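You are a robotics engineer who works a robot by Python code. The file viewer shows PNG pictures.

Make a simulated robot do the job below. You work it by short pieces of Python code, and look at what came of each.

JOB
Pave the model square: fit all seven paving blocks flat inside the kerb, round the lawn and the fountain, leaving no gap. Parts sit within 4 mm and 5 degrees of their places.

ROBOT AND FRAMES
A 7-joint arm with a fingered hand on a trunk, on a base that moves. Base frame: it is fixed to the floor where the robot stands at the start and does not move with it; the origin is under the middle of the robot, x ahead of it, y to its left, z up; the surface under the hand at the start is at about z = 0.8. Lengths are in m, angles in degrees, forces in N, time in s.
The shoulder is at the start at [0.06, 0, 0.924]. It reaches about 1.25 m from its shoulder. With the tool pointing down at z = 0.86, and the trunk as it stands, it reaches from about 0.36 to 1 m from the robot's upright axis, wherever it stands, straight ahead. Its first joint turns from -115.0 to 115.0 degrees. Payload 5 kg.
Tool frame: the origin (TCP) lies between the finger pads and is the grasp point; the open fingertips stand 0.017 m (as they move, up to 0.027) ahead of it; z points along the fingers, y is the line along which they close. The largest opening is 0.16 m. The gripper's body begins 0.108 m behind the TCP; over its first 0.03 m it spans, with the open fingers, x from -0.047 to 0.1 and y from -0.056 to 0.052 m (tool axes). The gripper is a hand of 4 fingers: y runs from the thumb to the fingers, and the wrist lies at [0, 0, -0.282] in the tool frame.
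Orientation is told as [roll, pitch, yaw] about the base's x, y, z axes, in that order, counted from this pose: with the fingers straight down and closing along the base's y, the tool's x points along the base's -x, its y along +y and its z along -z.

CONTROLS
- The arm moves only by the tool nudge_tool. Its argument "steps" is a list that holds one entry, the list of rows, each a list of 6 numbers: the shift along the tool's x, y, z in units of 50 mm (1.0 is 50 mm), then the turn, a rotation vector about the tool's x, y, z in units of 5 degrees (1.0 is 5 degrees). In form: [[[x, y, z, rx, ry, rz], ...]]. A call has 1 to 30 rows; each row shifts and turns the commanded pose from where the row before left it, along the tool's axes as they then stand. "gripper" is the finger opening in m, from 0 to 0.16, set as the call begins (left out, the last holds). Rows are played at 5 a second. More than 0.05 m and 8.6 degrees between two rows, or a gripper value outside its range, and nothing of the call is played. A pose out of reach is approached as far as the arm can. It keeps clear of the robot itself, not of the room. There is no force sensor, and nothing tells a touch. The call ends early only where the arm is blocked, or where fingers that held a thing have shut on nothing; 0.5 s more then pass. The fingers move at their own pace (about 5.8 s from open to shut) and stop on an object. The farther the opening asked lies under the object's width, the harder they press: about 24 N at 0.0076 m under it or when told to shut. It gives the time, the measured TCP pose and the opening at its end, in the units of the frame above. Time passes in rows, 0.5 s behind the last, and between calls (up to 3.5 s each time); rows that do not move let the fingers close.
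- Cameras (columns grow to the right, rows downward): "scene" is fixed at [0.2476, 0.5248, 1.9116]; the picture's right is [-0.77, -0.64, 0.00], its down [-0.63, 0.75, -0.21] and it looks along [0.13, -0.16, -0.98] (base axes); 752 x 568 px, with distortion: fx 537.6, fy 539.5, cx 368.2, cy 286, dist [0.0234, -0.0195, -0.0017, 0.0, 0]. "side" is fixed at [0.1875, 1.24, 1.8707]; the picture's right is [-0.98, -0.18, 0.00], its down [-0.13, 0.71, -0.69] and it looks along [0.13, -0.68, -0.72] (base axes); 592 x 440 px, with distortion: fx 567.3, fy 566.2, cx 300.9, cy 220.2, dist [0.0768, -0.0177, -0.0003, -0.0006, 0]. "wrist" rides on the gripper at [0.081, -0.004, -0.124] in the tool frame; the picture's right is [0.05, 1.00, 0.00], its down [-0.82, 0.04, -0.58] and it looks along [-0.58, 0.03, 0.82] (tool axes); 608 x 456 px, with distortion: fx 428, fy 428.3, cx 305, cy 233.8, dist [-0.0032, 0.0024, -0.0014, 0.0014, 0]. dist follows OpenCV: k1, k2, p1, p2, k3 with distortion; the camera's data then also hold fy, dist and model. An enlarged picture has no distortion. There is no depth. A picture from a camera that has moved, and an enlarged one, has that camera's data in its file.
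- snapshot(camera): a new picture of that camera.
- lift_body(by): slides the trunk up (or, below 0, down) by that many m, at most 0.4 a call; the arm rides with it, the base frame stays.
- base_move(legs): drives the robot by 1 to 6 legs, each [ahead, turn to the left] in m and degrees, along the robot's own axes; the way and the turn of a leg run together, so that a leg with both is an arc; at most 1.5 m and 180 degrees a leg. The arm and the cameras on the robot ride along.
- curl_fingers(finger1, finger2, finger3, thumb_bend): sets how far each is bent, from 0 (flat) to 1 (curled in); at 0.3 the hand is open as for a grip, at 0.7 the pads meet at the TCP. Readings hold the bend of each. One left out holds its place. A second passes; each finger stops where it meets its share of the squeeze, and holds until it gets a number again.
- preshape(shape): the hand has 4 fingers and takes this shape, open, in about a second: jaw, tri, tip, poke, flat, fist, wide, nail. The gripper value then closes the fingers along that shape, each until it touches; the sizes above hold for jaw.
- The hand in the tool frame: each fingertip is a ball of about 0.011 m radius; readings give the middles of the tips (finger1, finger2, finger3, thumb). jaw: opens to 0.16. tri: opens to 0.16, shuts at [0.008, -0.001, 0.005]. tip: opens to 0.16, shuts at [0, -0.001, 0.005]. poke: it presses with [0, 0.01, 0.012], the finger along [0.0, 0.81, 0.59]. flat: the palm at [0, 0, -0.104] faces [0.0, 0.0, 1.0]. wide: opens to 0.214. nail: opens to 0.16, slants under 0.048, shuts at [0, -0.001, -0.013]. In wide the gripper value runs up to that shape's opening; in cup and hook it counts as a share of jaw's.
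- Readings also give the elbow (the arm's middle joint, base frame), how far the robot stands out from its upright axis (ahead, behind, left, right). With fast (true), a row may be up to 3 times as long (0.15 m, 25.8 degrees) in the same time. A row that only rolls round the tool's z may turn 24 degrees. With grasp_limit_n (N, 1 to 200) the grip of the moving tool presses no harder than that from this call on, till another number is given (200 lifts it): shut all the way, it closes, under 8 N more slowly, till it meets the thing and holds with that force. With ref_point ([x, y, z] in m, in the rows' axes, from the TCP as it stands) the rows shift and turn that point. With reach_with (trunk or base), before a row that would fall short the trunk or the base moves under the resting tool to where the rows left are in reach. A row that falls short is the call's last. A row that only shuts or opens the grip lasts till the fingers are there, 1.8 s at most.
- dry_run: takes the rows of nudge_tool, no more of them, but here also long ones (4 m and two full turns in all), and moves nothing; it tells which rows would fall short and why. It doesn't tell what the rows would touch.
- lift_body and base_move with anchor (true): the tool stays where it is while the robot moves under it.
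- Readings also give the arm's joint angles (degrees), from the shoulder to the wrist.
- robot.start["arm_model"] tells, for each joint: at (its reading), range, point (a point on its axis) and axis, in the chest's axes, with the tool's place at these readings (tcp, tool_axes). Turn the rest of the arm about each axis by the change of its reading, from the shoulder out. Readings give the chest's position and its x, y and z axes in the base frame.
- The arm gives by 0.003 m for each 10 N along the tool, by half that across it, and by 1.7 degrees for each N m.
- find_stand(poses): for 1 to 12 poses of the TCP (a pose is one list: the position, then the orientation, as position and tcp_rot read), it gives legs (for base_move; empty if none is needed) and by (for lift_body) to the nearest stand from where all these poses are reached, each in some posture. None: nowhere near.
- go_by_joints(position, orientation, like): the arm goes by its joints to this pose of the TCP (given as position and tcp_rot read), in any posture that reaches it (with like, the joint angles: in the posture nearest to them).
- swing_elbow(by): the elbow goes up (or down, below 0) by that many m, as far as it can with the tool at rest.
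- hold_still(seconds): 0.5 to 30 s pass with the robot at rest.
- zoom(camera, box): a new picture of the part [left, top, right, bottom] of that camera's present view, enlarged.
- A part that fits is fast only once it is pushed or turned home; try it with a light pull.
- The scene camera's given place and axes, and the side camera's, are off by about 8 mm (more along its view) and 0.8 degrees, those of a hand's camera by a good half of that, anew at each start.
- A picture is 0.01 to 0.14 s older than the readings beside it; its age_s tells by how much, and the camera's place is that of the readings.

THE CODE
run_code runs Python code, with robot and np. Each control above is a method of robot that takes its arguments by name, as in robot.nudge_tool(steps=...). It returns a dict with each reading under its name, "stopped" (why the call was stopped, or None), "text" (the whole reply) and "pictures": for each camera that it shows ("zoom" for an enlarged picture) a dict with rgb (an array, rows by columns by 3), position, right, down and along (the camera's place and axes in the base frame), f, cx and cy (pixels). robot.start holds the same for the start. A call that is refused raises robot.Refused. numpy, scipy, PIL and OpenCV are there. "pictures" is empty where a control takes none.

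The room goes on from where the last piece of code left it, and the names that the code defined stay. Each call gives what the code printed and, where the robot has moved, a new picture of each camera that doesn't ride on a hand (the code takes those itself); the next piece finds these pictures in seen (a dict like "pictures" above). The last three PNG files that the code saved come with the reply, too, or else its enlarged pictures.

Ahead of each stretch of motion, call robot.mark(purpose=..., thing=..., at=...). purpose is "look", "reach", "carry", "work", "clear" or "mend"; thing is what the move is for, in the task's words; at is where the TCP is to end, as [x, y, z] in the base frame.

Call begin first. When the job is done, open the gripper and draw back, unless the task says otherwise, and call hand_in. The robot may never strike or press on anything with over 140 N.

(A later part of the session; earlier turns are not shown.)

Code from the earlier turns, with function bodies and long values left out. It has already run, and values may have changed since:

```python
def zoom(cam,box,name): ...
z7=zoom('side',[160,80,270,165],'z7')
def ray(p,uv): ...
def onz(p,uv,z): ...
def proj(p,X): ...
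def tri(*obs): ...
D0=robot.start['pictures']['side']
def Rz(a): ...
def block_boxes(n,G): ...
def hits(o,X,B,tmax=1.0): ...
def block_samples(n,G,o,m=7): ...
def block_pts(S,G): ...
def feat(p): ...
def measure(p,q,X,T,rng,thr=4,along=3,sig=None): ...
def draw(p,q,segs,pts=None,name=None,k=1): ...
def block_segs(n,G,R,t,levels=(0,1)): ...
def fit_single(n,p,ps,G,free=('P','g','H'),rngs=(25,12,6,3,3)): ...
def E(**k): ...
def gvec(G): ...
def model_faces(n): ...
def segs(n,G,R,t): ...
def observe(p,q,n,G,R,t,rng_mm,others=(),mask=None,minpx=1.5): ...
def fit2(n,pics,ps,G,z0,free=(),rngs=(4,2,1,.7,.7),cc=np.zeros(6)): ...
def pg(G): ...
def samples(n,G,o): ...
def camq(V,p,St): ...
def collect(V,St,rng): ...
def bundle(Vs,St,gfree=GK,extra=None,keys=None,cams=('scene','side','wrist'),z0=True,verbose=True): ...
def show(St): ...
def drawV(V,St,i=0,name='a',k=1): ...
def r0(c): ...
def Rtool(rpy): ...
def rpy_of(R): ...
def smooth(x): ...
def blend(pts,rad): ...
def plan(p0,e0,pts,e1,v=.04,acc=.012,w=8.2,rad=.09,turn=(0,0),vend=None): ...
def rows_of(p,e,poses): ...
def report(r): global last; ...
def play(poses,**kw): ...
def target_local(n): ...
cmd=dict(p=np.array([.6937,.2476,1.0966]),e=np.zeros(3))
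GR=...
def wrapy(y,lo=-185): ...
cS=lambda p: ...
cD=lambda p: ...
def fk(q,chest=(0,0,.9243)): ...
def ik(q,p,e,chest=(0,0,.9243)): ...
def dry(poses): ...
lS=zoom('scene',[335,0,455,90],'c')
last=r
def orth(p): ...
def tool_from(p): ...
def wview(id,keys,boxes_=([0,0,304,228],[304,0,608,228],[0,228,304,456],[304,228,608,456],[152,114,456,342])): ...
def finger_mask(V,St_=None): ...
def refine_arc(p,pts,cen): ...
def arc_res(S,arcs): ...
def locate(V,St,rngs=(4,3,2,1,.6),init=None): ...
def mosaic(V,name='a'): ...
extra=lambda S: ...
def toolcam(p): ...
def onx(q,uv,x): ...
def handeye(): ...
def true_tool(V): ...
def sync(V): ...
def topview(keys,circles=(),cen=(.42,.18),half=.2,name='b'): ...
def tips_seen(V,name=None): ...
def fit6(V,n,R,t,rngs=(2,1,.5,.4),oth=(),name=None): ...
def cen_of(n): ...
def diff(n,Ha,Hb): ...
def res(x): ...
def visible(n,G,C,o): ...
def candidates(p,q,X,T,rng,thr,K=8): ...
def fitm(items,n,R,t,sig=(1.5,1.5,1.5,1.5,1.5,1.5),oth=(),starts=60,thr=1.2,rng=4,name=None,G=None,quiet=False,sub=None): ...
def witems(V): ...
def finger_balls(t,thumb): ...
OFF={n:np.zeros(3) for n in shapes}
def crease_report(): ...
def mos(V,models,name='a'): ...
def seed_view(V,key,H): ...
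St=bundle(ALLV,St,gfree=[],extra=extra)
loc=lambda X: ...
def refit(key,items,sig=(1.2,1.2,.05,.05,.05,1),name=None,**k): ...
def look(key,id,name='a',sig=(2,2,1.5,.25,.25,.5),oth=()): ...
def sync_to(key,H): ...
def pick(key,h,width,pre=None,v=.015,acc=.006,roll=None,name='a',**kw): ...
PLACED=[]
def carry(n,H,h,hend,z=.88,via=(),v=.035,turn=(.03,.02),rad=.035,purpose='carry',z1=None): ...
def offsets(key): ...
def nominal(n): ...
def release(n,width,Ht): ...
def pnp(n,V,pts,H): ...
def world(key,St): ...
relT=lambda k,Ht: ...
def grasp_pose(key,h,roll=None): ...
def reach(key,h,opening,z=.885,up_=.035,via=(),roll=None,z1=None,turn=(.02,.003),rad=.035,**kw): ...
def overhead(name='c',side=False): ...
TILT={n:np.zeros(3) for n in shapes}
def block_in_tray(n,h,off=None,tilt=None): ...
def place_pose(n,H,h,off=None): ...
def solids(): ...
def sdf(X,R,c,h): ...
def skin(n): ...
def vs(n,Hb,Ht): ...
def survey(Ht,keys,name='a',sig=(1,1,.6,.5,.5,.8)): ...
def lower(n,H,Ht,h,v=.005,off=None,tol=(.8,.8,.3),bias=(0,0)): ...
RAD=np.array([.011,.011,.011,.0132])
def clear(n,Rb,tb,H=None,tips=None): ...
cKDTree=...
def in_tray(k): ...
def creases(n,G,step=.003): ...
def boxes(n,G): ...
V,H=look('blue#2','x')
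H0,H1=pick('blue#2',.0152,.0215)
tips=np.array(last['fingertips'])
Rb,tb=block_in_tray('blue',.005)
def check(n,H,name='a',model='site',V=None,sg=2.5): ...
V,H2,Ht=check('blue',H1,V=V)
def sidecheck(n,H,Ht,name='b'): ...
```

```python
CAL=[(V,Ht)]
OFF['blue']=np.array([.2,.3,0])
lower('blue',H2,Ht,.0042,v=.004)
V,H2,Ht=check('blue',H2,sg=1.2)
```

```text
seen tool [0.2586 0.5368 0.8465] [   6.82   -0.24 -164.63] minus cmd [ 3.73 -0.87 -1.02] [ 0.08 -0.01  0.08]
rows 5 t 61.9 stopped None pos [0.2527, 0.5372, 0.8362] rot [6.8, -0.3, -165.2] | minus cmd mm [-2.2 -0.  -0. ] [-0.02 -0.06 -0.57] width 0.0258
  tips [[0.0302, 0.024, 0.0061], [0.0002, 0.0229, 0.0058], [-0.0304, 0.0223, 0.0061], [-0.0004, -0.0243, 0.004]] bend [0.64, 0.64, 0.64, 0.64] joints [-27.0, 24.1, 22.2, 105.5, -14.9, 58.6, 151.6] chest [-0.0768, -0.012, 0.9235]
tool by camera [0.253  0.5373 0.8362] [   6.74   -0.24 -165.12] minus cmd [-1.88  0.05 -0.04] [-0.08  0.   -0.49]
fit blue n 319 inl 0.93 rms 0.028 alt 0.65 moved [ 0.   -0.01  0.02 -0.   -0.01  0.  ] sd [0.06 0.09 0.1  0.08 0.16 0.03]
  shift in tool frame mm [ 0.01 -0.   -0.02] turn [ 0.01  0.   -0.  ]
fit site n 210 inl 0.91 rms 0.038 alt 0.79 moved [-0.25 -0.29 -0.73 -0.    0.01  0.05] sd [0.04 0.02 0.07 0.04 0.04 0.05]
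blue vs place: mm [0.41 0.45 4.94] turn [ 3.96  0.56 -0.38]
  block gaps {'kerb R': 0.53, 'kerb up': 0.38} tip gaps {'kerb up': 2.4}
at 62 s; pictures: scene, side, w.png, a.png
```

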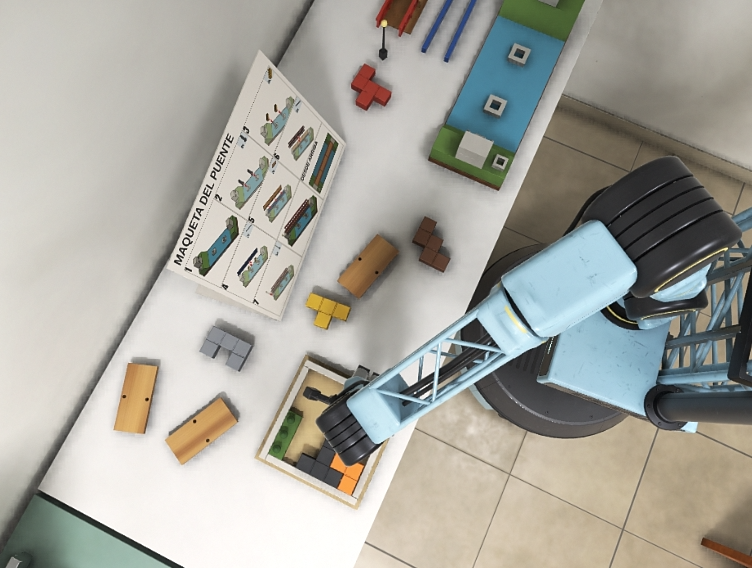

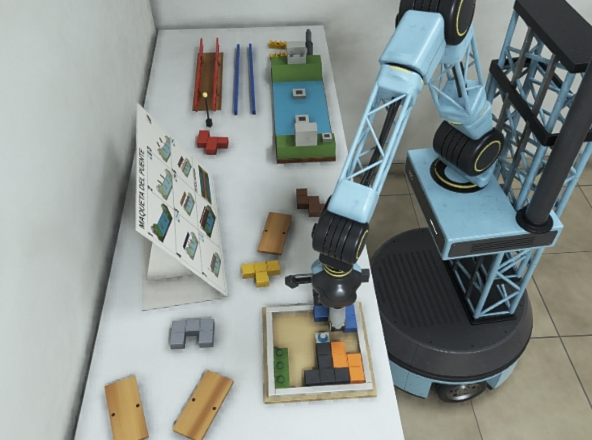

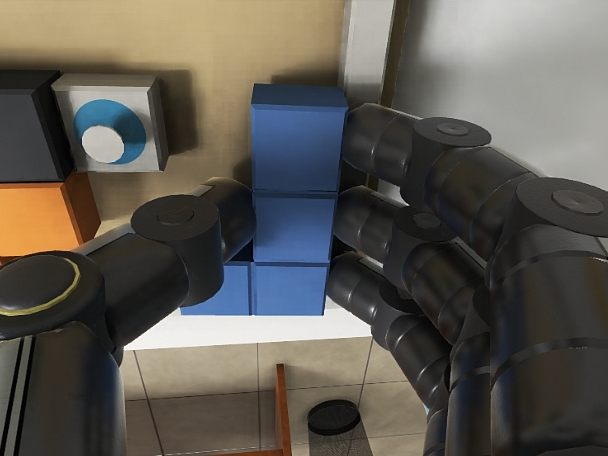

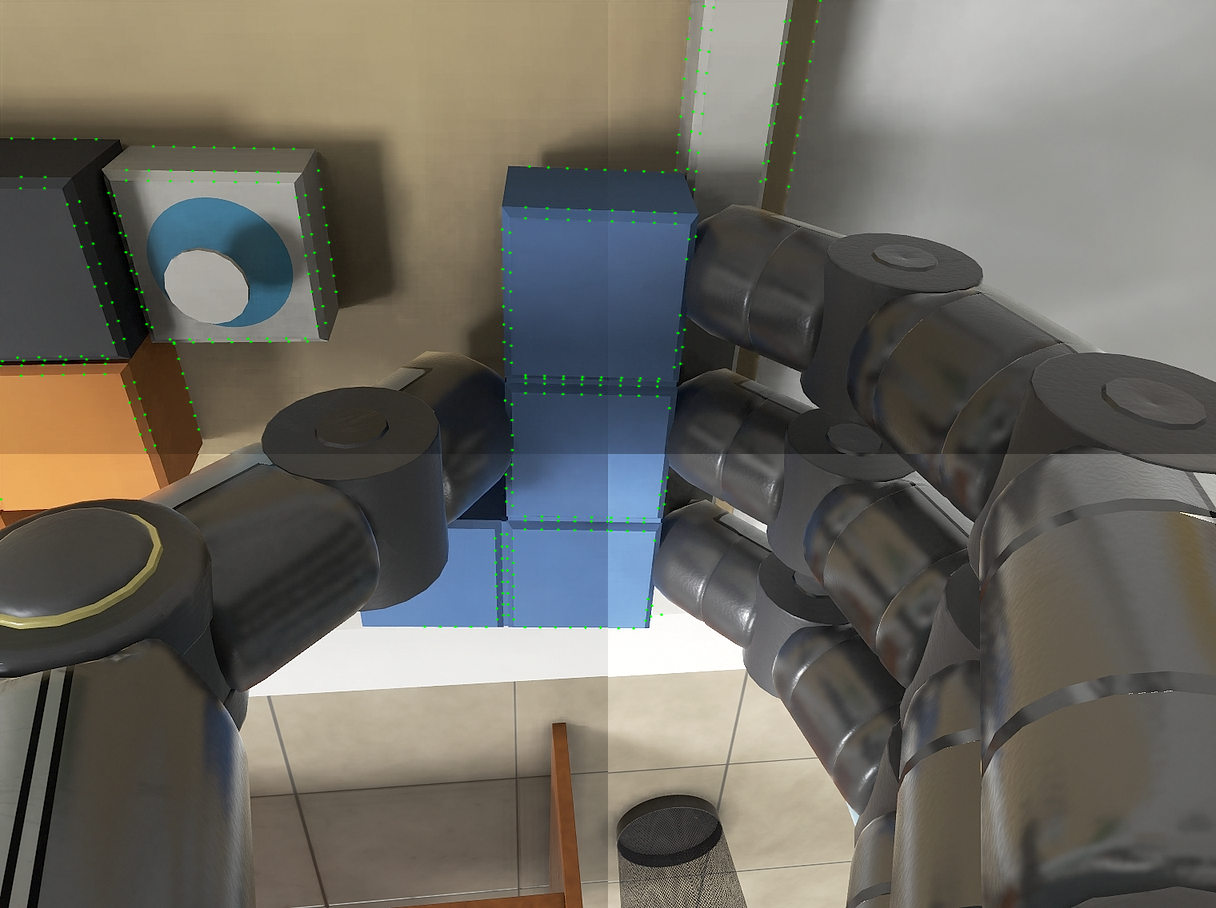

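```python
def survey(Ht,keys,name='a',sig=(1,1,.6,.5,.5,.8)):
    V=wview('x',['tray']);_,Rw,tw=world('tray',St);oth=lambda ex:[relT(k,Ht) for k in PLACED if k!=ex]
    for key in keys:
        n,R,t=relT(key,Ht);H=fitm(witems(V),n,R,t,sig=sig,oth=oth(key)+[('tray',*Ht)],starts=200);vs(n,H,Ht)
        R=Rw@Ht[0].T@H[0];t=Rw@Ht[0].T@(H[1]-Ht[1])+tw;St['pose'][key]=np.r_[t[:2],np.degrees(np.arctan2(R[1,0],R[0,0]))]
    mos(V,[('site',*Ht)],name);survey.V=V;return Ht
Ht=release('blue',.041,Ht)
hs=zoom('scene',[280,350,420,480],'b');hd=zoom('side',[265,200,405,335],'c')
```

```text
rows 1 t 63.2 stopped None pos [0.2522, 0.5369, 0.837] rot [6.7, -0.3, -165.2] | minus cmd mm [-2.7 -0.3  0.8] [-0.12 -0.06 -0.57] width 0.0412
  tips [[0.0298, 0.0312, 0.0063], [0.0003, 0.0309, 0.006], [-0.0298, 0.031, 0.0054], [-0.0007, -0.0327, 0.0046]] bend [0.6, 0.6, 0.6, 0.6] joints [-27.0, 24.1, 22.2, 105.6, -14.9, 58.5, 151.6] chest [-0.0767, -0.012, 0.9235]
tool by camera [0.252  0.537  0.8368] [   6.74   -0.28 -165.2 ] minus cmd [-2.81 -0.17  0.61] [-0.08 -0.04 -0.57]
fit blue n 392 inl 0.91 rms 0.03 alt 0.68 moved [ 0.59 -0.37  0.94 -0.22  0.07 -0.28] sd [0.04 0.08 0.09 0.08 0.12 0.03]
blue vs place: mm [-0.37 -0.59  0.93] turn [ 0.07  0.22 -0.28]
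at 63 s; pictures: scene, side, a.png, b.png, c.png
```

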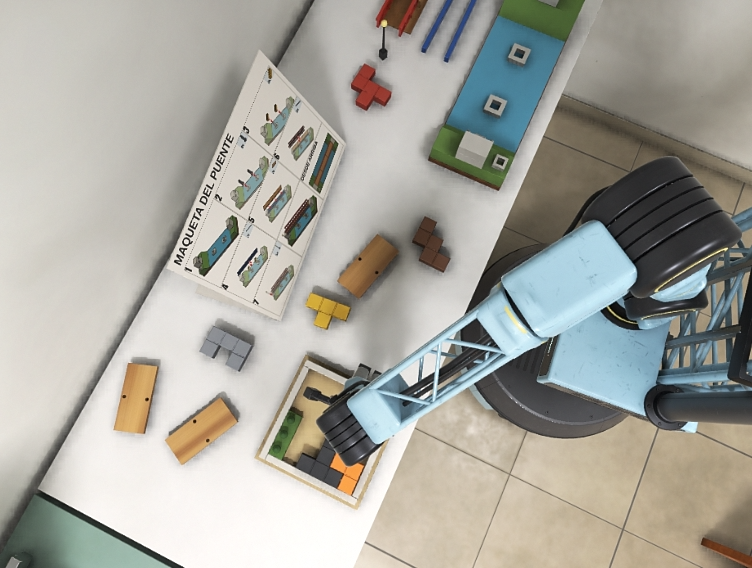

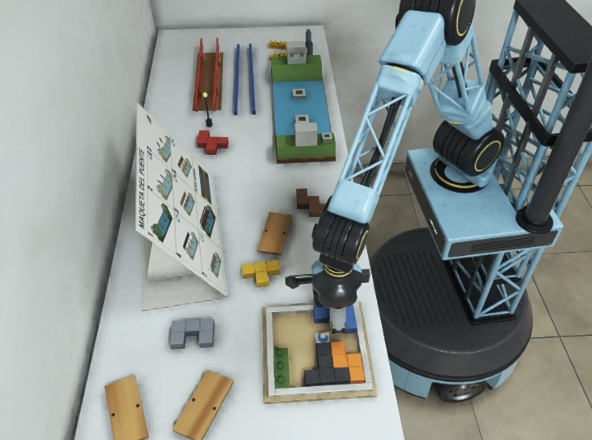

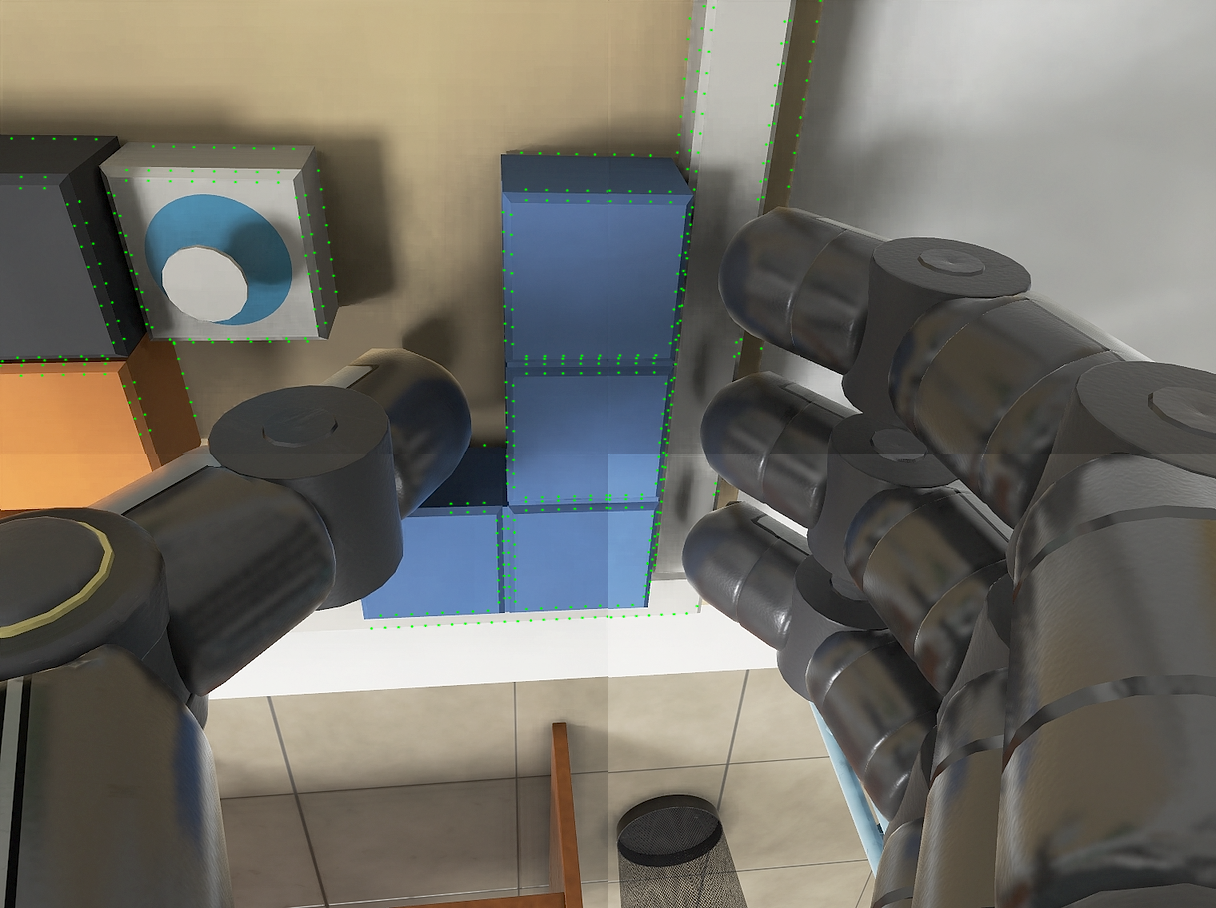

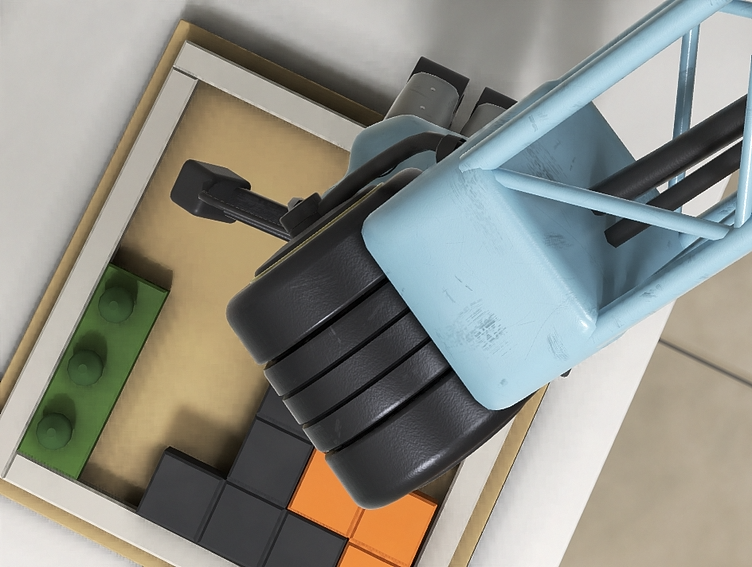

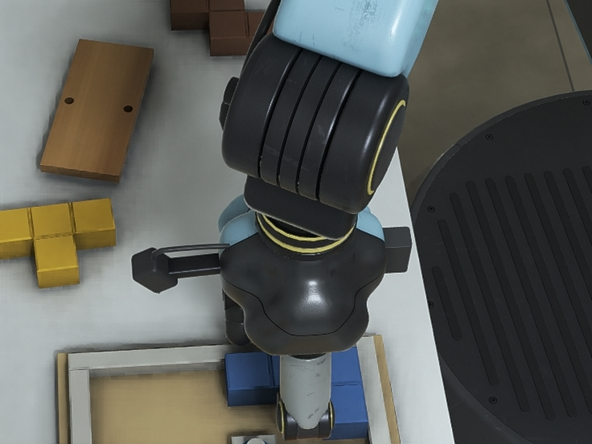

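```python
V=survey.V;PLACED.remove('blue@');Ht=fitm(witems(V),'site',*Ht,sig=(1,1,1,.05,.05,.1),oth=[relT('blue@',Ht)],starts=200);PLACED.append('blue@')
Ht=survey(Ht,['blue@']);sync_to('tray',Ht);Rt=Rtool(cmd['e'])
def ontool(q,uv,z):
    o,d=ray(q,uv);o=Rt.T@(o-cmd['p']);d=Rt.T@d;return o+d*(z-o[2])/d[2]
print('knuckle',ontool(cS(hs),(421,57),-.052),'palm',ontool(cS(hs),(395,115),-.12),ontool(cS(hs),(352,145),-.12))
pS=zoom('scene',[155,235,295,340],'a');pD=zoom('side',[120,215,250,315],'b');pS2=zoom('scene',[240,40,400,160],'c')
```

```text
fit site n 328 inl 0.95 rms 0.036 alt 0.69 moved [-0.81  0.15  0.86 -0.01  0.06 -0.06] sd [0.03 0.02 0.06 0.04 0.03 0.03]
tool by camera [0.252  0.537  0.8368] [   6.74   -0.28 -165.2 ] minus cmd [-2.81 -0.17  0.61] [-0.08 -0.04 -0.57]
fit blue n 392 inl 0.91 rms 0.029 alt 0.64 moved [ 0.11  0.7   0.16 -0.19  0.07  0.06] sd [0.04 0.08 0.09 0.08 0.12 0.03]
blue vs place: mm [ 0.33 -0.7   0.16] turn [ 0.07  0.19 -0.21]
seen tool [0.2539 0.5368 0.8361] [   6.8    -0.14 -165.09] minus cmd [-0.94 -0.4  -0.07] [-0.01  0.1  -0.46]
knuckle [ 0.0407  0.0717 -0.052 ] palm [ 0.0368  0.0509 -0.12  ] [ 0.0473  0.0329 -0.12  ]
at 63 s; pictures: a.png, b.png, c.png
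```

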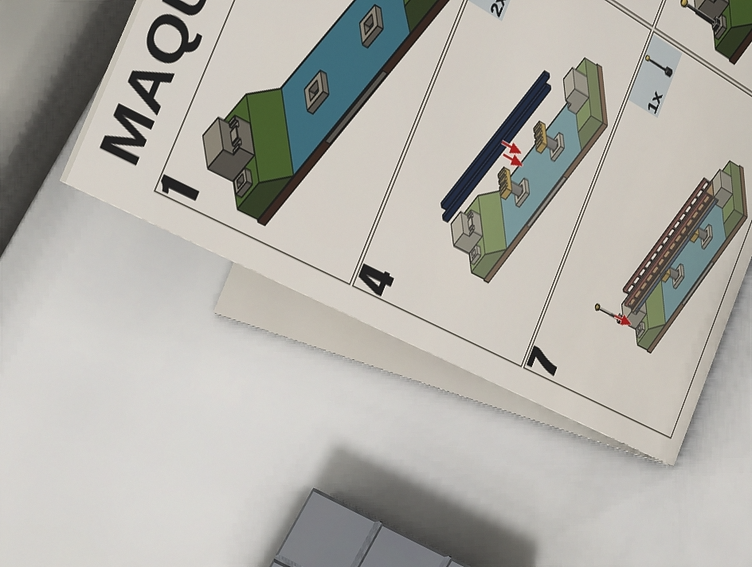

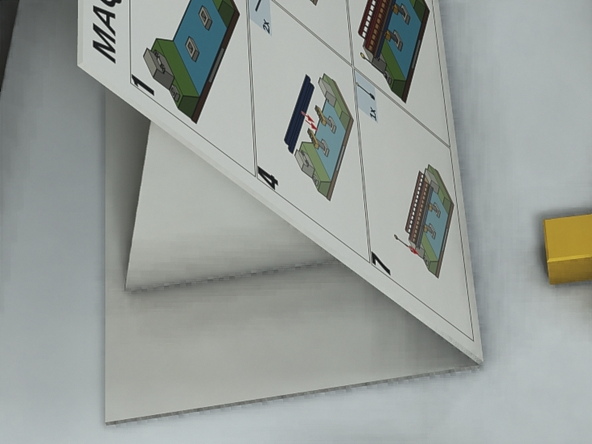

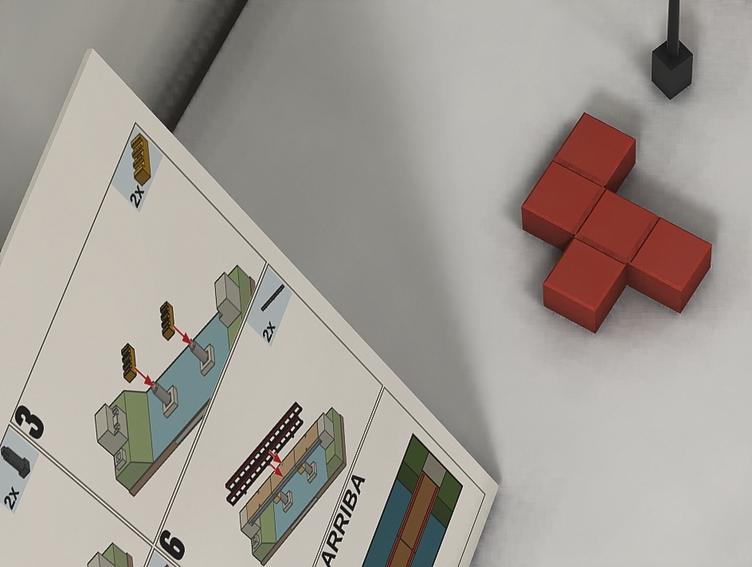

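```python
TL=tri((cS(pS),(66,184)),(cD(pD),(83,66)));BL=tri((cS(pS),(675,464)),(cD(pD),(483,361)));print(TL,BL,'foot',tri((cS(pS),(215,313)),(cD(pD),(105,421))))
TL=TL[0];BL=BL[0];TR=onz(cS(pS2),(93,49),TL[2]);BR=onz(cS(pS2),(498,486),BL[2]);print(TR,BR)
lampT=tri((cS(lS),(308,141)),(cD(z7),(244,78)))[0];print('lamp',lampT,onz(cS(lS),(301,320),.82))
uu,vv=np.meshgrid(np.linspace(0,1,140),np.linspace(0,1,100));POST=(BL+np.outer(uu.ravel(),BR-BL)+np.outer(vv.ravel(),TL-BL))
POST=np.vstack([POST,POST+[.003,.001,-.002]])
LAMP=np.array([np.r_[lampT[:2],z] for z in np.linspace(.8,.91,40)])
def hand_parts(w):
    y=w/2+.011;ky=np.interp(y,[.031,.06,.091],[.061,.076,.088]);P={}
    seg=lambda a,b,r:[(np.array(a)+(np.array(b)-a)*s,r) for s in np.linspace(0,1,8)]
    for i,x in enumerate((.03,0,-.03)):
        P['f%d'%(i+1)]=seg([x,y,.006],[x,y+.015,-.015],.0125)+seg([x,y+.015,-.015],[x,ky,-.052],.016)+seg([x,ky,-.052],[x,.037,-.105],.016)
    P['thumb']=seg([0,-y-.002,.004],[0,-y-.011,-.02],.014)+seg([0,-y-.011,-.02],[0,-ky-.003,-.055],.018)+seg([0,-ky-.003,-.055],[0,-.04,-.105],.019)
    P['palm']=[(np.array([x,yy,z]),.022) for x in(-.03,0,.03) for yy in(-.037,0,.033) for z in(-.12,-.14,-.16)]
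    P['cam']=seg([.05,-.004,-.13],[.085,-.004,-.128],.02)+[(np.array([-.055,0,-.13]),.018)]
    P['wrist']=seg([0,0,-.18],[0,0,-.23],.04)+[(np.array([0,0,-.282]),.06)]
    return P
def room(p,e,w,pts):
    T=cKDTree(pts);R=Rtool(e)
    return {k:round(float(min(T.query(R@c+p)[0]-r for c,r in v))*1000) for k,v in hand_parts(w).items()}
GR['grey']=((0,1),0,1,'jaw')
for roll in(2,5):
    gp,ge=grasp_pose('grey',.015,roll)
    for dz in(0,.03,.06): print('grey',roll,dz,room(gp+[0,0,dz],ge,.041,POST))
for dy in(180,0):
    GR['red']=((1.5,1),dy,2,'jaw');gp,ge=grasp_pose('red',.015)
    for dz in(0,.04): print('red',dy,dz,'poster',room(gp+[0,0,dz],ge,.07,POST),'lamp axis',room(gp+[0,0,dz],ge,.07,LAMP))
```

```text
(array([0.6377, 0.5777, 1.0634]), [0.0002, 0.0002]) (array([0.4986, 0.5213, 0.8045]), [0.0001, 0.0001]) foot (array([0.6768, 0.5929, 0.8042]), [0.0004, 0.0004])
[0.7931 0.1859 1.0634] [0.6536 0.1317 0.8045]
lamp [ 0.732  -0.0931  0.9103] [ 0.7311 -0.09    0.82  ]
grey 2 0 {'f1': 28, 'f2': 12, 'f3': 2, 'thumb': 97, 'palm': 19, 'cam': 63, 'wrist': 43}
grey 2 0.03 {'f1': 17, 'f2': 1, 'f3': 6, 'thumb': 97, 'palm': 18, 'cam': 57, 'wrist': 49}
grey 2 0.06 {'f1': 6, 'f2': -2, 'f3': 14, 'thumb': 97, 'palm': 18, 'cam': 54, 'wrist': 57}
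grey 5 0 {'f1': 31, 'f2': 13, 'f3': 5, 'thumb': 103, 'palm': 27, 'cam': 70, 'wrist': 52}
grey 5 0.03 {'f1': 19, 'f2': 3, 'f3': 9, 'thumb': 102, 'palm': 25, 'cam': 64, 'wrist': 57}
grey 5 0.06 {'f1': 7, 'f2': 1, 'f3': 16, 'thumb': 98, 'palm': 25, 'cam': 61, 'wrist': 64}
red 180 0 poster {'f1': 53, 'f2': 48, 'f3': 48, 'thumb': 157, 'palm': 88, 'cam': 124, 'wrist': 127} lamp axis {'f1': 142, 'f2': 134, 'f3': 132, 'thumb': 27, 'palm': 57, 'cam': 103, 'wrist': 104}
red 180 0.04 poster {'f1': 67, 'f2': 56, 'f3': 53, 'thumb': 161, 'palm': 98, 'cam': 131, 'wrist': 141} lamp axis {'f1': 151, 'f2': 144, 'f3': 142, 'thumb': 27, 'palm': 80, 'cam': 122, 'wrist': 132}
red 0 0 poster {'f1': 157, 'f2': 159, 'f3': 158, 'thumb': 43, 'palm': 81, 'cam': 114, 'wrist': 121} lamp axis {'f1': 27, 'f2': 33, 'f3': 53, 'thumb': 137, 'palm': 65, 'cam': 107, 'wrist': 109}
red 0 0.04 poster {'f1': 164, 'f2': 163, 'f3': 165, 'thumb': 55, 'palm': 91, 'cam': 119, 'wrist': 135} lamp axis {'f1': 28, 'f2': 34, 'f3': 53, 'thumb': 146, 'palm': 86, 'cam': 125, 'wrist': 136}
at 63 s; pictures: none, as the robot has not moved
```

```python
GR['grey']=((1.13,1),90+3,3,'jaw');gp,ge=grasp_pose('grey',.0152);print(gp,ge)
for dz in(0,.03,.07): print('grey',dz,room(gp+[0,0,dz],ge,.1,POST))
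p=zoom('scene',[166,300,290,394],None);refit('grey',[(p,cS(p),None)])
hov=gp+[0,0,.035];ps=plan(cmd['p'],cmd['e'],[np.r_[cmd['p'][:2],.89],np.r_[hov[:2],.89],hov],ge,rad=.035,turn=(.03,.03))
print([min(room(p,e,.1,POST).values()) for p,e in ps],[round(p[2],3) for p,e in ps[:5]])
reach('grey',.0152,.101,z=.89,turn=(.03,.03))
def look(key,id='x',name='a',sig=(2.5,2.5,2,.25,.25,.5),oth=()):
    V=wview(id,[key]);n,R,t=world(key,St);Rt=Rtool(cmd['e'])
    H=fitm(witems(V),n,Rt.T@R,Rt.T@(t-cmd['p']),sig=sig,name=name,starts=500,oth=oth,rng=6.5);V['inl']=(abs(fitm.last[1])<2*fitm.last[5]).mean()
    return V,H
V,H=look('grey');overhead()
```

```text
[0.5402 0.6532 0.8216] [  0.9291   0.     -72.9787]
grey 0 {'f1': 125, 'f2': 96, 'f3': 68, 'thumb': 93, 'palm': 53, 'cam': 34, 'wrist': 70}
grey 0.03 {'f1': 121, 'f2': 91, 'f3': 62, 'thumb': 97, 'palm': 52, 'cam': 37, 'wrist': 74}
grey 0.07 {'f1': 118, 'f2': 88, 'f3': 58, 'thumb': 100, 'palm': 52, 'cam': 47, 'wrist': 83}
fit grey n 344 inl 0.75 rms 0.036 alt 0.84 moved [ 0.04  0.04  0.   -0.    0.01 -0.04] sd [0.03 0.03 0.05 0.05 0.05 0.04]
grey [   0.5766    0.6272 -166.0216]
[195, 199, 192, 163, 139, 116, 94, 78, 66, 48, 33, 33, 43, 54, 46, 40, 38] [np.float64(0.843), np.float64(0.861), np.float64(0.886), np.float64(0.89), np.float64(0.89)]
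rows 17 t 67.0 stopped None pos [0.539, 0.6548, 0.8541] rot [0.6, 0.2, -73.1] | minus cmd mm [-1.2  1.7 -2.5] [-0.33  0.2  -0.08] width 0.0983
  tips [[0.0298, 0.0603, 0.0058], [-0.0005, 0.0601, 0.006], [-0.0302, 0.0602, 0.0054], [-0.0001, -0.0629, 0.0042]] bend [0.45, 0.45, 0.45, 0.46] joints [-11.9, 52.1, 37.4, 59.2, -29.8, 76.5, 47.5] chest [-0.0767, -0.012, 0.9231]
tool by camera [0.5377 0.6555 0.8559] [  0.53   0.07 -72.98] minus cmd [-2.51  2.39 -0.64] [-0.4   0.07  0.04]
fit grey n 639 inl 0.84 rms 0.048 alt 0.66 moved [-0.34  2.84  1.75  0.24  0.22 -0.02] sd [0.02 0.05 0.06 0.07 0.08 0.04]
fit tray n 2789 inl 0.7 rms 0.079 alt 0.68 moved [-0.07 -0.04 -0.16  0.02 -0.    0.  ] sd [0.01 0.01 0.04 0.02 0.02 0.01]
fit black n 764 inl 0.71 rms 0.043 alt 0.77 moved [-0.   -0.    0.01 -0.01 -0.   -0.  ] sd [0.02 0.02 0.05 0.05 0.05 0.03]
    black@ [-0.66  0.23  0.67]
fit orange n 574 inl 0.81 rms 0.044 alt 0.85 moved [ 0.   -0.    0.01 -0.   -0.   -0.  ] sd [0.03 0.02 0.05 0.05 0.05 0.04]
    orange@ [-1.02  0.1   0.52]
fit blue n 474 inl 0.78 rms 0.052 alt 0.85 moved [ 0.02  0.1   0.   -0.   -0.   -0.02] sd [0.03 0.03 0.05 0.05 0.05 0.04]
    blue@ [ 0.43 -0.72 -0.23]
at 67 s; pictures: scene, side, w.png, a.png, c.png
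```

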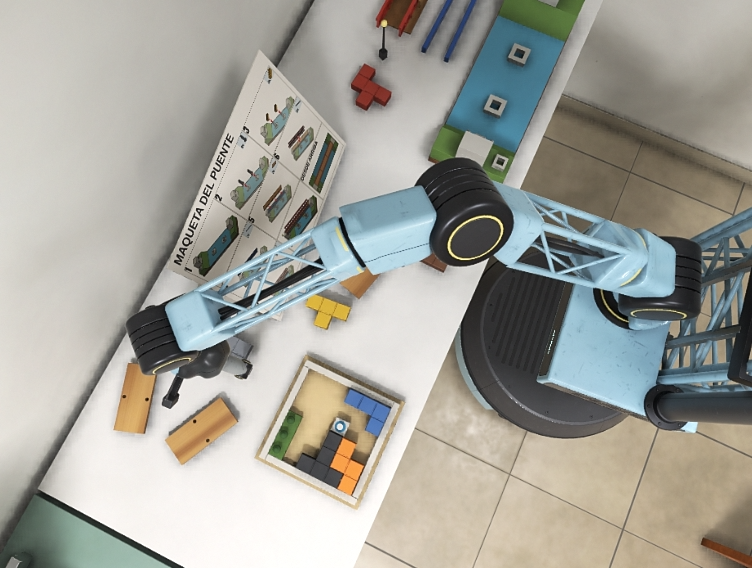

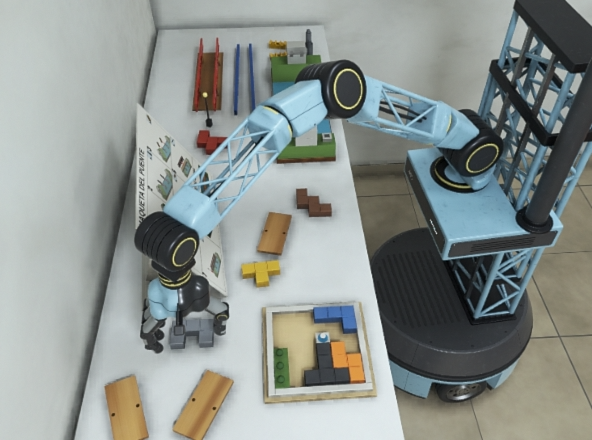

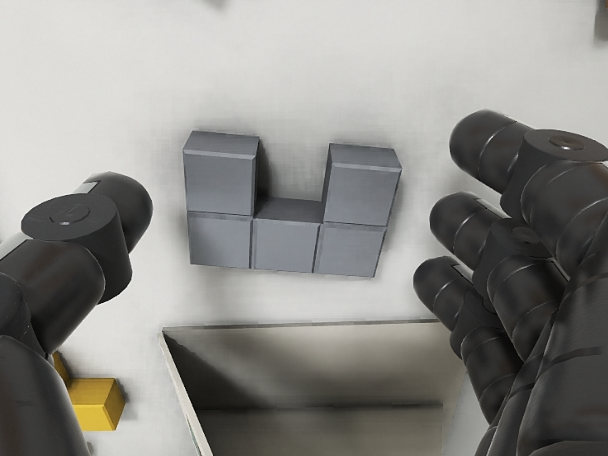

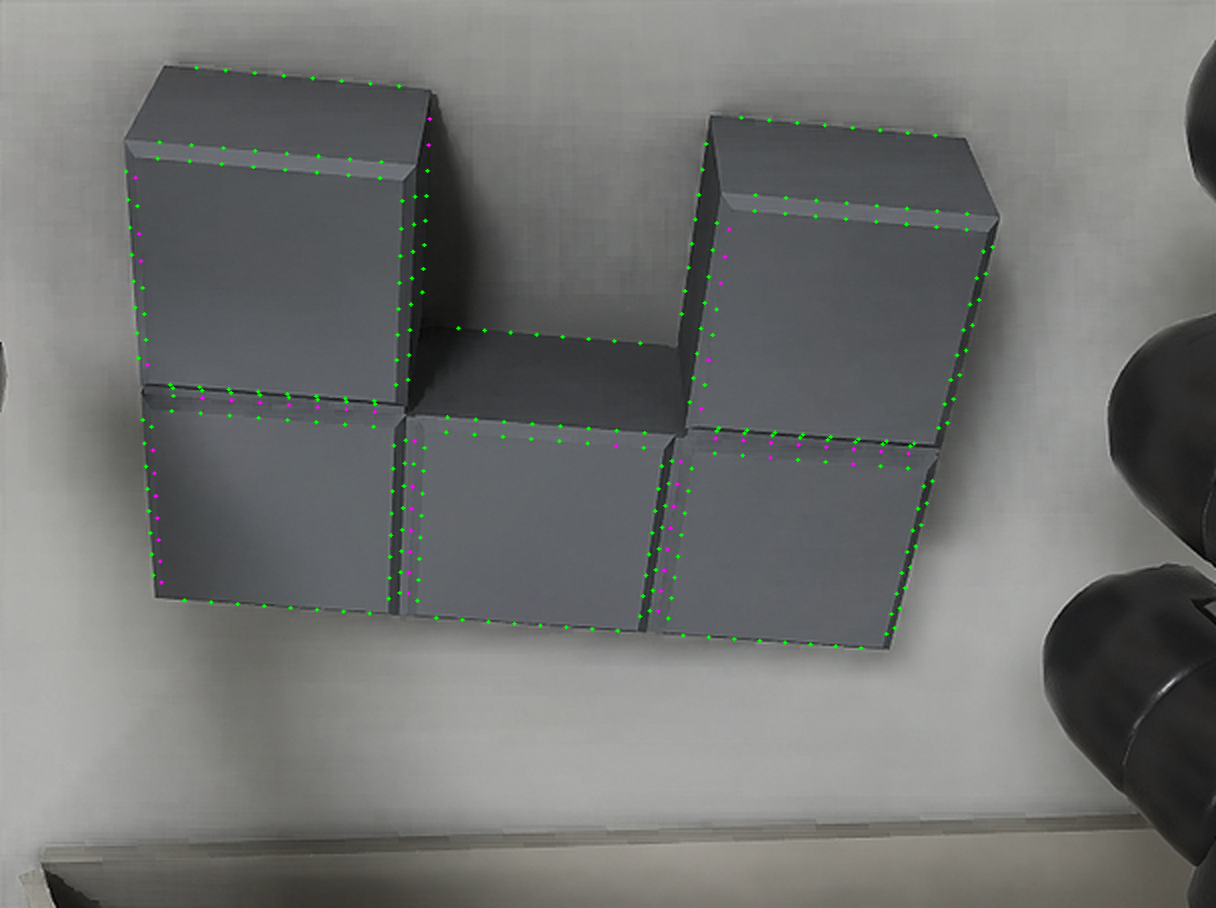

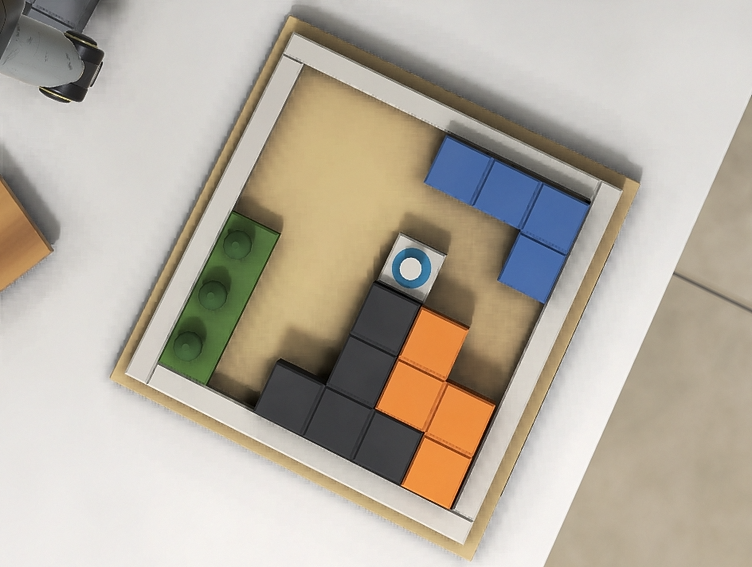

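```python
sync_to('grey',H)
H0,H1=pick('grey',.0152,.082,grasp_limit_n=18)
TILT['grey']=np.array([0,3.,0]);OFF['grey']=np.array([-.7,.1,0]);tips=np.array(last['fingertips'])
def lowest(n,h):
    Rb,tb=block_in_tray(n,h);print('lowest block',round(((skin(n)@Rb.T+tb)[:,2].min()-St['G']['hb'])*1000,1),'tips',(((((tips-H1[1])@H1[0])@Rb.T+tb)[:,2]-RAD-St['G']['hb'])*1000).round(1))
for h in(.028,.015,.0042):
    clear('grey',*block_in_tray('grey',h),H1,tips)
lowest('grey',.0042)
```

```text
seen tool [0.5394 0.6556 0.8549] [  0.72   0.25 -73.  ] minus cmd [-0.78  2.51 -1.65] [-0.21  0.25  0.02]
rows 5 t 68.3 stopped None pos [0.5394, 0.6519, 0.8203] rot [0.9, -0.3, -73.0] | minus cmd mm [-0.8 -1.2 -1.3] [-0.03 -0.3   0.02] width 0.0983
  tips [[0.0298, 0.0603, 0.0058], [-0.0005, 0.0601, 0.006], [-0.0302, 0.0602, 0.0054], [-0.0001, -0.0629, 0.0042]] bend [0.45, 0.45, 0.45, 0.46] joints [-11.9, 53.0, 36.2, 61.6, -30.3, 73.3, 48.1] chest [-0.0767, -0.0119, 0.9231]
tool by camera [0.5394 0.6516 0.8211] [  0.89  -0.34 -73.01] minus cmd [-0.84 -1.55 -0.52] [-0.04 -0.34  0.01]
fit grey n 624 inl 0.89 rms 0.037 alt 0.66 moved [ 0.9  -1.29 -0.48 -0.24 -0.08  0.05] sd [0.02 0.04 0.04 0.05 0.06 0.04]
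  shift in tool frame mm [ 1.33 -0.83  0.47] turn [ 0.06  0.24 -0.05]
rows 1 t 69.8 stopped None pos [0.5395, 0.6519, 0.8202] rot [1.0, -0.3, -73.0] | minus cmd mm [-0.7 -1.2 -1.4] [ 0.07 -0.3   0.02] width 0.081
  tips [[0.03, 0.0447, 0.0063], [-0.0003, 0.053, 0.0059], [-0.0303, 0.0521, 0.0063], [-0.0001, -0.0542, 0.0041]] bend [0.53, 0.49, 0.49, 0.49] joints [-11.9, 52.9, 36.2, 61.7, -30.4, 73.2, 48.2] chest [-0.0766, -0.012, 0.9231]
tool by camera [0.5394 0.6516 0.8211] [  0.98  -0.33 -73.  ] minus cmd [-0.75 -1.47 -0.52] [ 0.05 -0.33  0.02]
fit grey n 590 inl 0.9 rms 0.041 alt 0.58 moved [-2.03  0.29  0.42 -0.02 -0.11 -0.45] sd [0.02 0.05 0.05 0.06 0.06 0.04]
  shift in tool frame mm [-0.39  2.02 -0.38] turn [0.11 0.02 0.45]
  tips in block frame [[-12.5, -65.6, 14.6], [-22.6, -35.9, 15.3], [-23.5, -5.9, 15.0], [84.4, -29.7, 15.0]]
  block gaps {} tip gaps {}
  block gaps {'kerb up': 3.73, 'fountain': 2.08, 'blue': 1.8} tip gaps {'blue': 2.7}
  block gaps {'kerb L': 0.46, 'kerb up': 1.0, 'fountain': 1.66, 'blue': 1.21} tip gaps {'kerb L': 0.9, 'lawn': 5.0, 'fountain': 3.1, 'blue': 1.4}
lowest block 1.9 tips [11.2 12.4 12.2  4.4]
at 70 s; pictures: scene, side, w.png, a.png
```

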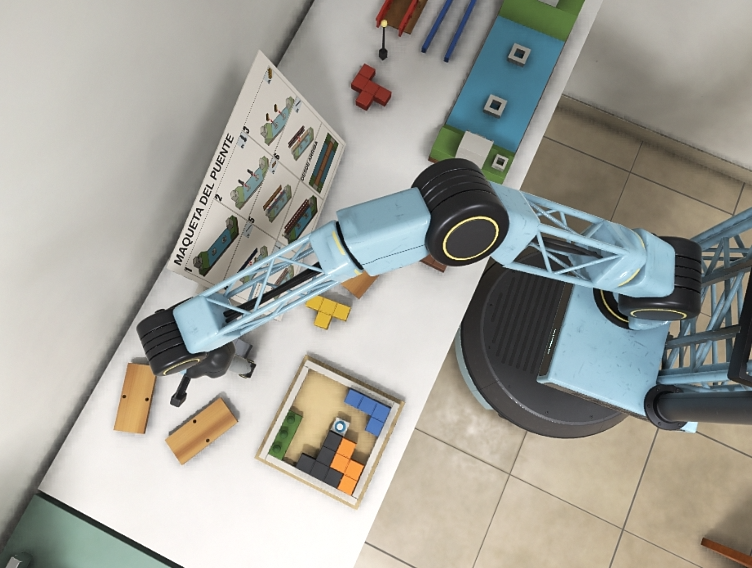

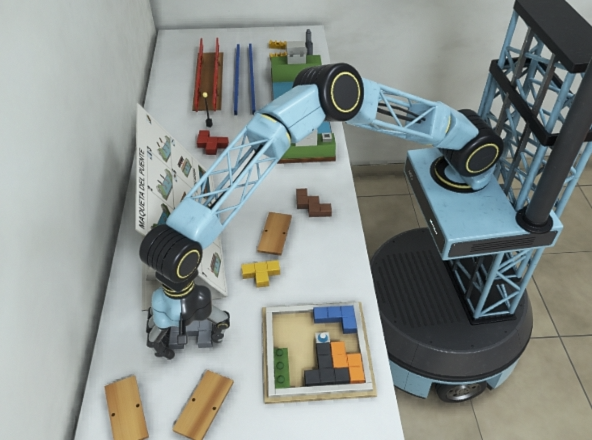

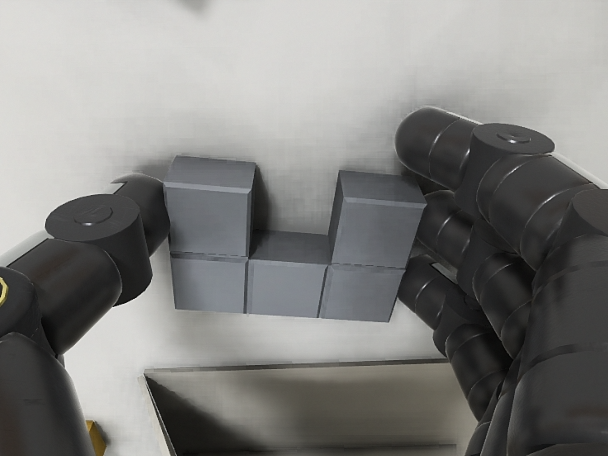

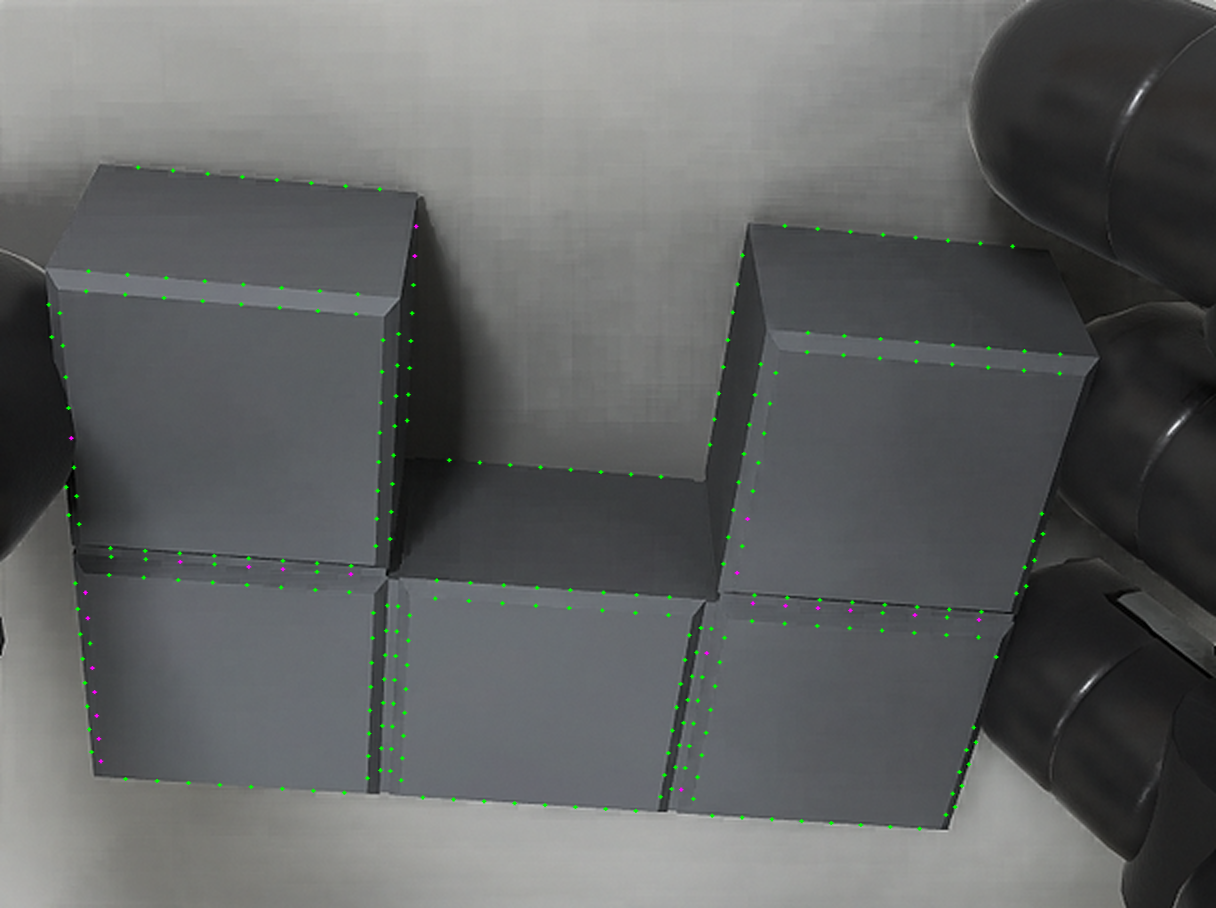

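```python
sync_to('grey',H0)
carry('grey',H1,.029,.0045,z=.888,rad=.03)
V,H2,Ht=check('grey',H1);sidecheck('grey',H2,Ht)
```

```text
seen tool [0.5413 0.6522 0.822 ] [  0.99  -0.24 -73.07] minus cmd [ 1.15 -0.95  0.4 ] [ 0.06 -0.24 -0.05]
rows 12 t 71.5 stopped stopped in row 6: the held thing left the tool; the commanded pose is now the measured one pos [0.4779, 0.6337, 0.8874] rot [2.1, -0.3, -72.7] | minus cmd mm [148.1  44.1  27.7] [-2.    0.14 -0.88] width 0.0814
  tips [[0.0299, 0.0513, 0.0058], [0.0003, 0.0503, 0.0062], [-0.0302, 0.0506, 0.0058], [-0.0001, -0.0533, 0.0039]] bend [0.5, 0.5, 0.5, 0.49] joints [-10.4, 43.5, 38.4, 71.6, -28.3, 72.5, 51.7] chest [-0.0768, -0.0121, 0.9234]
time: 71.5
position: [0.4779, 0.6337, 0.8874]
tcp_rot: [2.1, -0.3, -72.7]
width: 0.0814
shape: jaw
bend: [0.5, 0.5, 0.5, 0.49]
fingertips: [[0.0299, 0.0513, 0.0058], [0.0003, 0.0503, 0.0062], [-0.0302, 0.0506, 0.0058], [-0.0001, -0.0533, 0.0039]]
joint angles: [-10.4, 43.5, 38.4, 71.6, -28.3, 72.5, 51.7]
elbow: [0.2824, 0.2167, 1.2632]
joints allow a turn about the tool's z of: [130.0, -240.0]
trunk travel left (down, up): [-0.279, 0.711]
robot x, y, heading: [-0.0775, -0.0091, 20.2]
stands out: [0.83, 0.31, 0.525, 0.35]
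chest position: [-0.0768, -0.0121, 0.9234]
chest axes: [[0.9393, 0.343, 0.0001], [-0.343, 0.9393, -0.0002], [-0.0001, 0.0002, 1.0]]
stopped in row 6: the held thing left the tool; the commanded pose is now the measured one
Traceback (most recent call last):
  File "code58", line 3, in <module>
    carry('grey',H1,.029,.0045,z=.888,rad=.03)
    ~~~~~^^^^^^^^^^^^^^^^^^^^^^^^^^^^^^^^^^^^^
  File "code34", line 8, in carry
    play(ps)
    ~~~~^^^^
RuntimeError: stopped
at 72 s; pictures: scene, side
```

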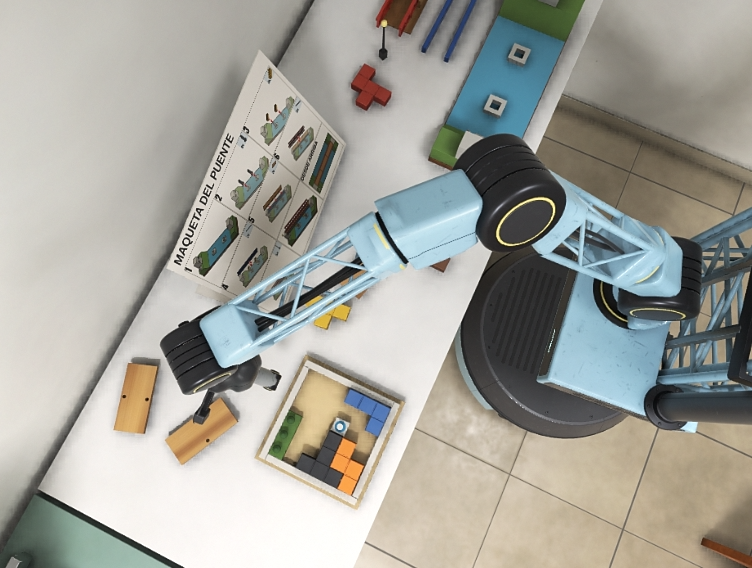

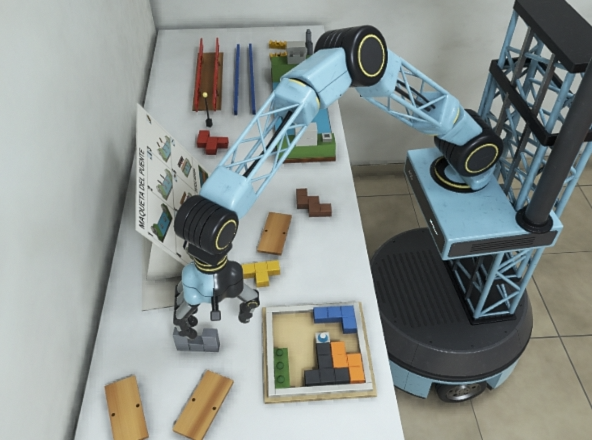

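```python
cmd['p']=np.array(last['position']);cmd['e']=np.array(last['tcp_rot'])
V=wview('x',['tray']);dg=zoom('side',[150,295,248,368],'a');sg_=zoom('scene',[166,300,290,394],'b')
```

```text
tool by camera [0.4789 0.6329 0.8888] [  1.99  -0.26 -72.73] minus cmd [ 1.04 -0.83  1.39] [-0.11  0.04 -0.03]
at 72 s; pictures: w.png, a.png, b.png
```

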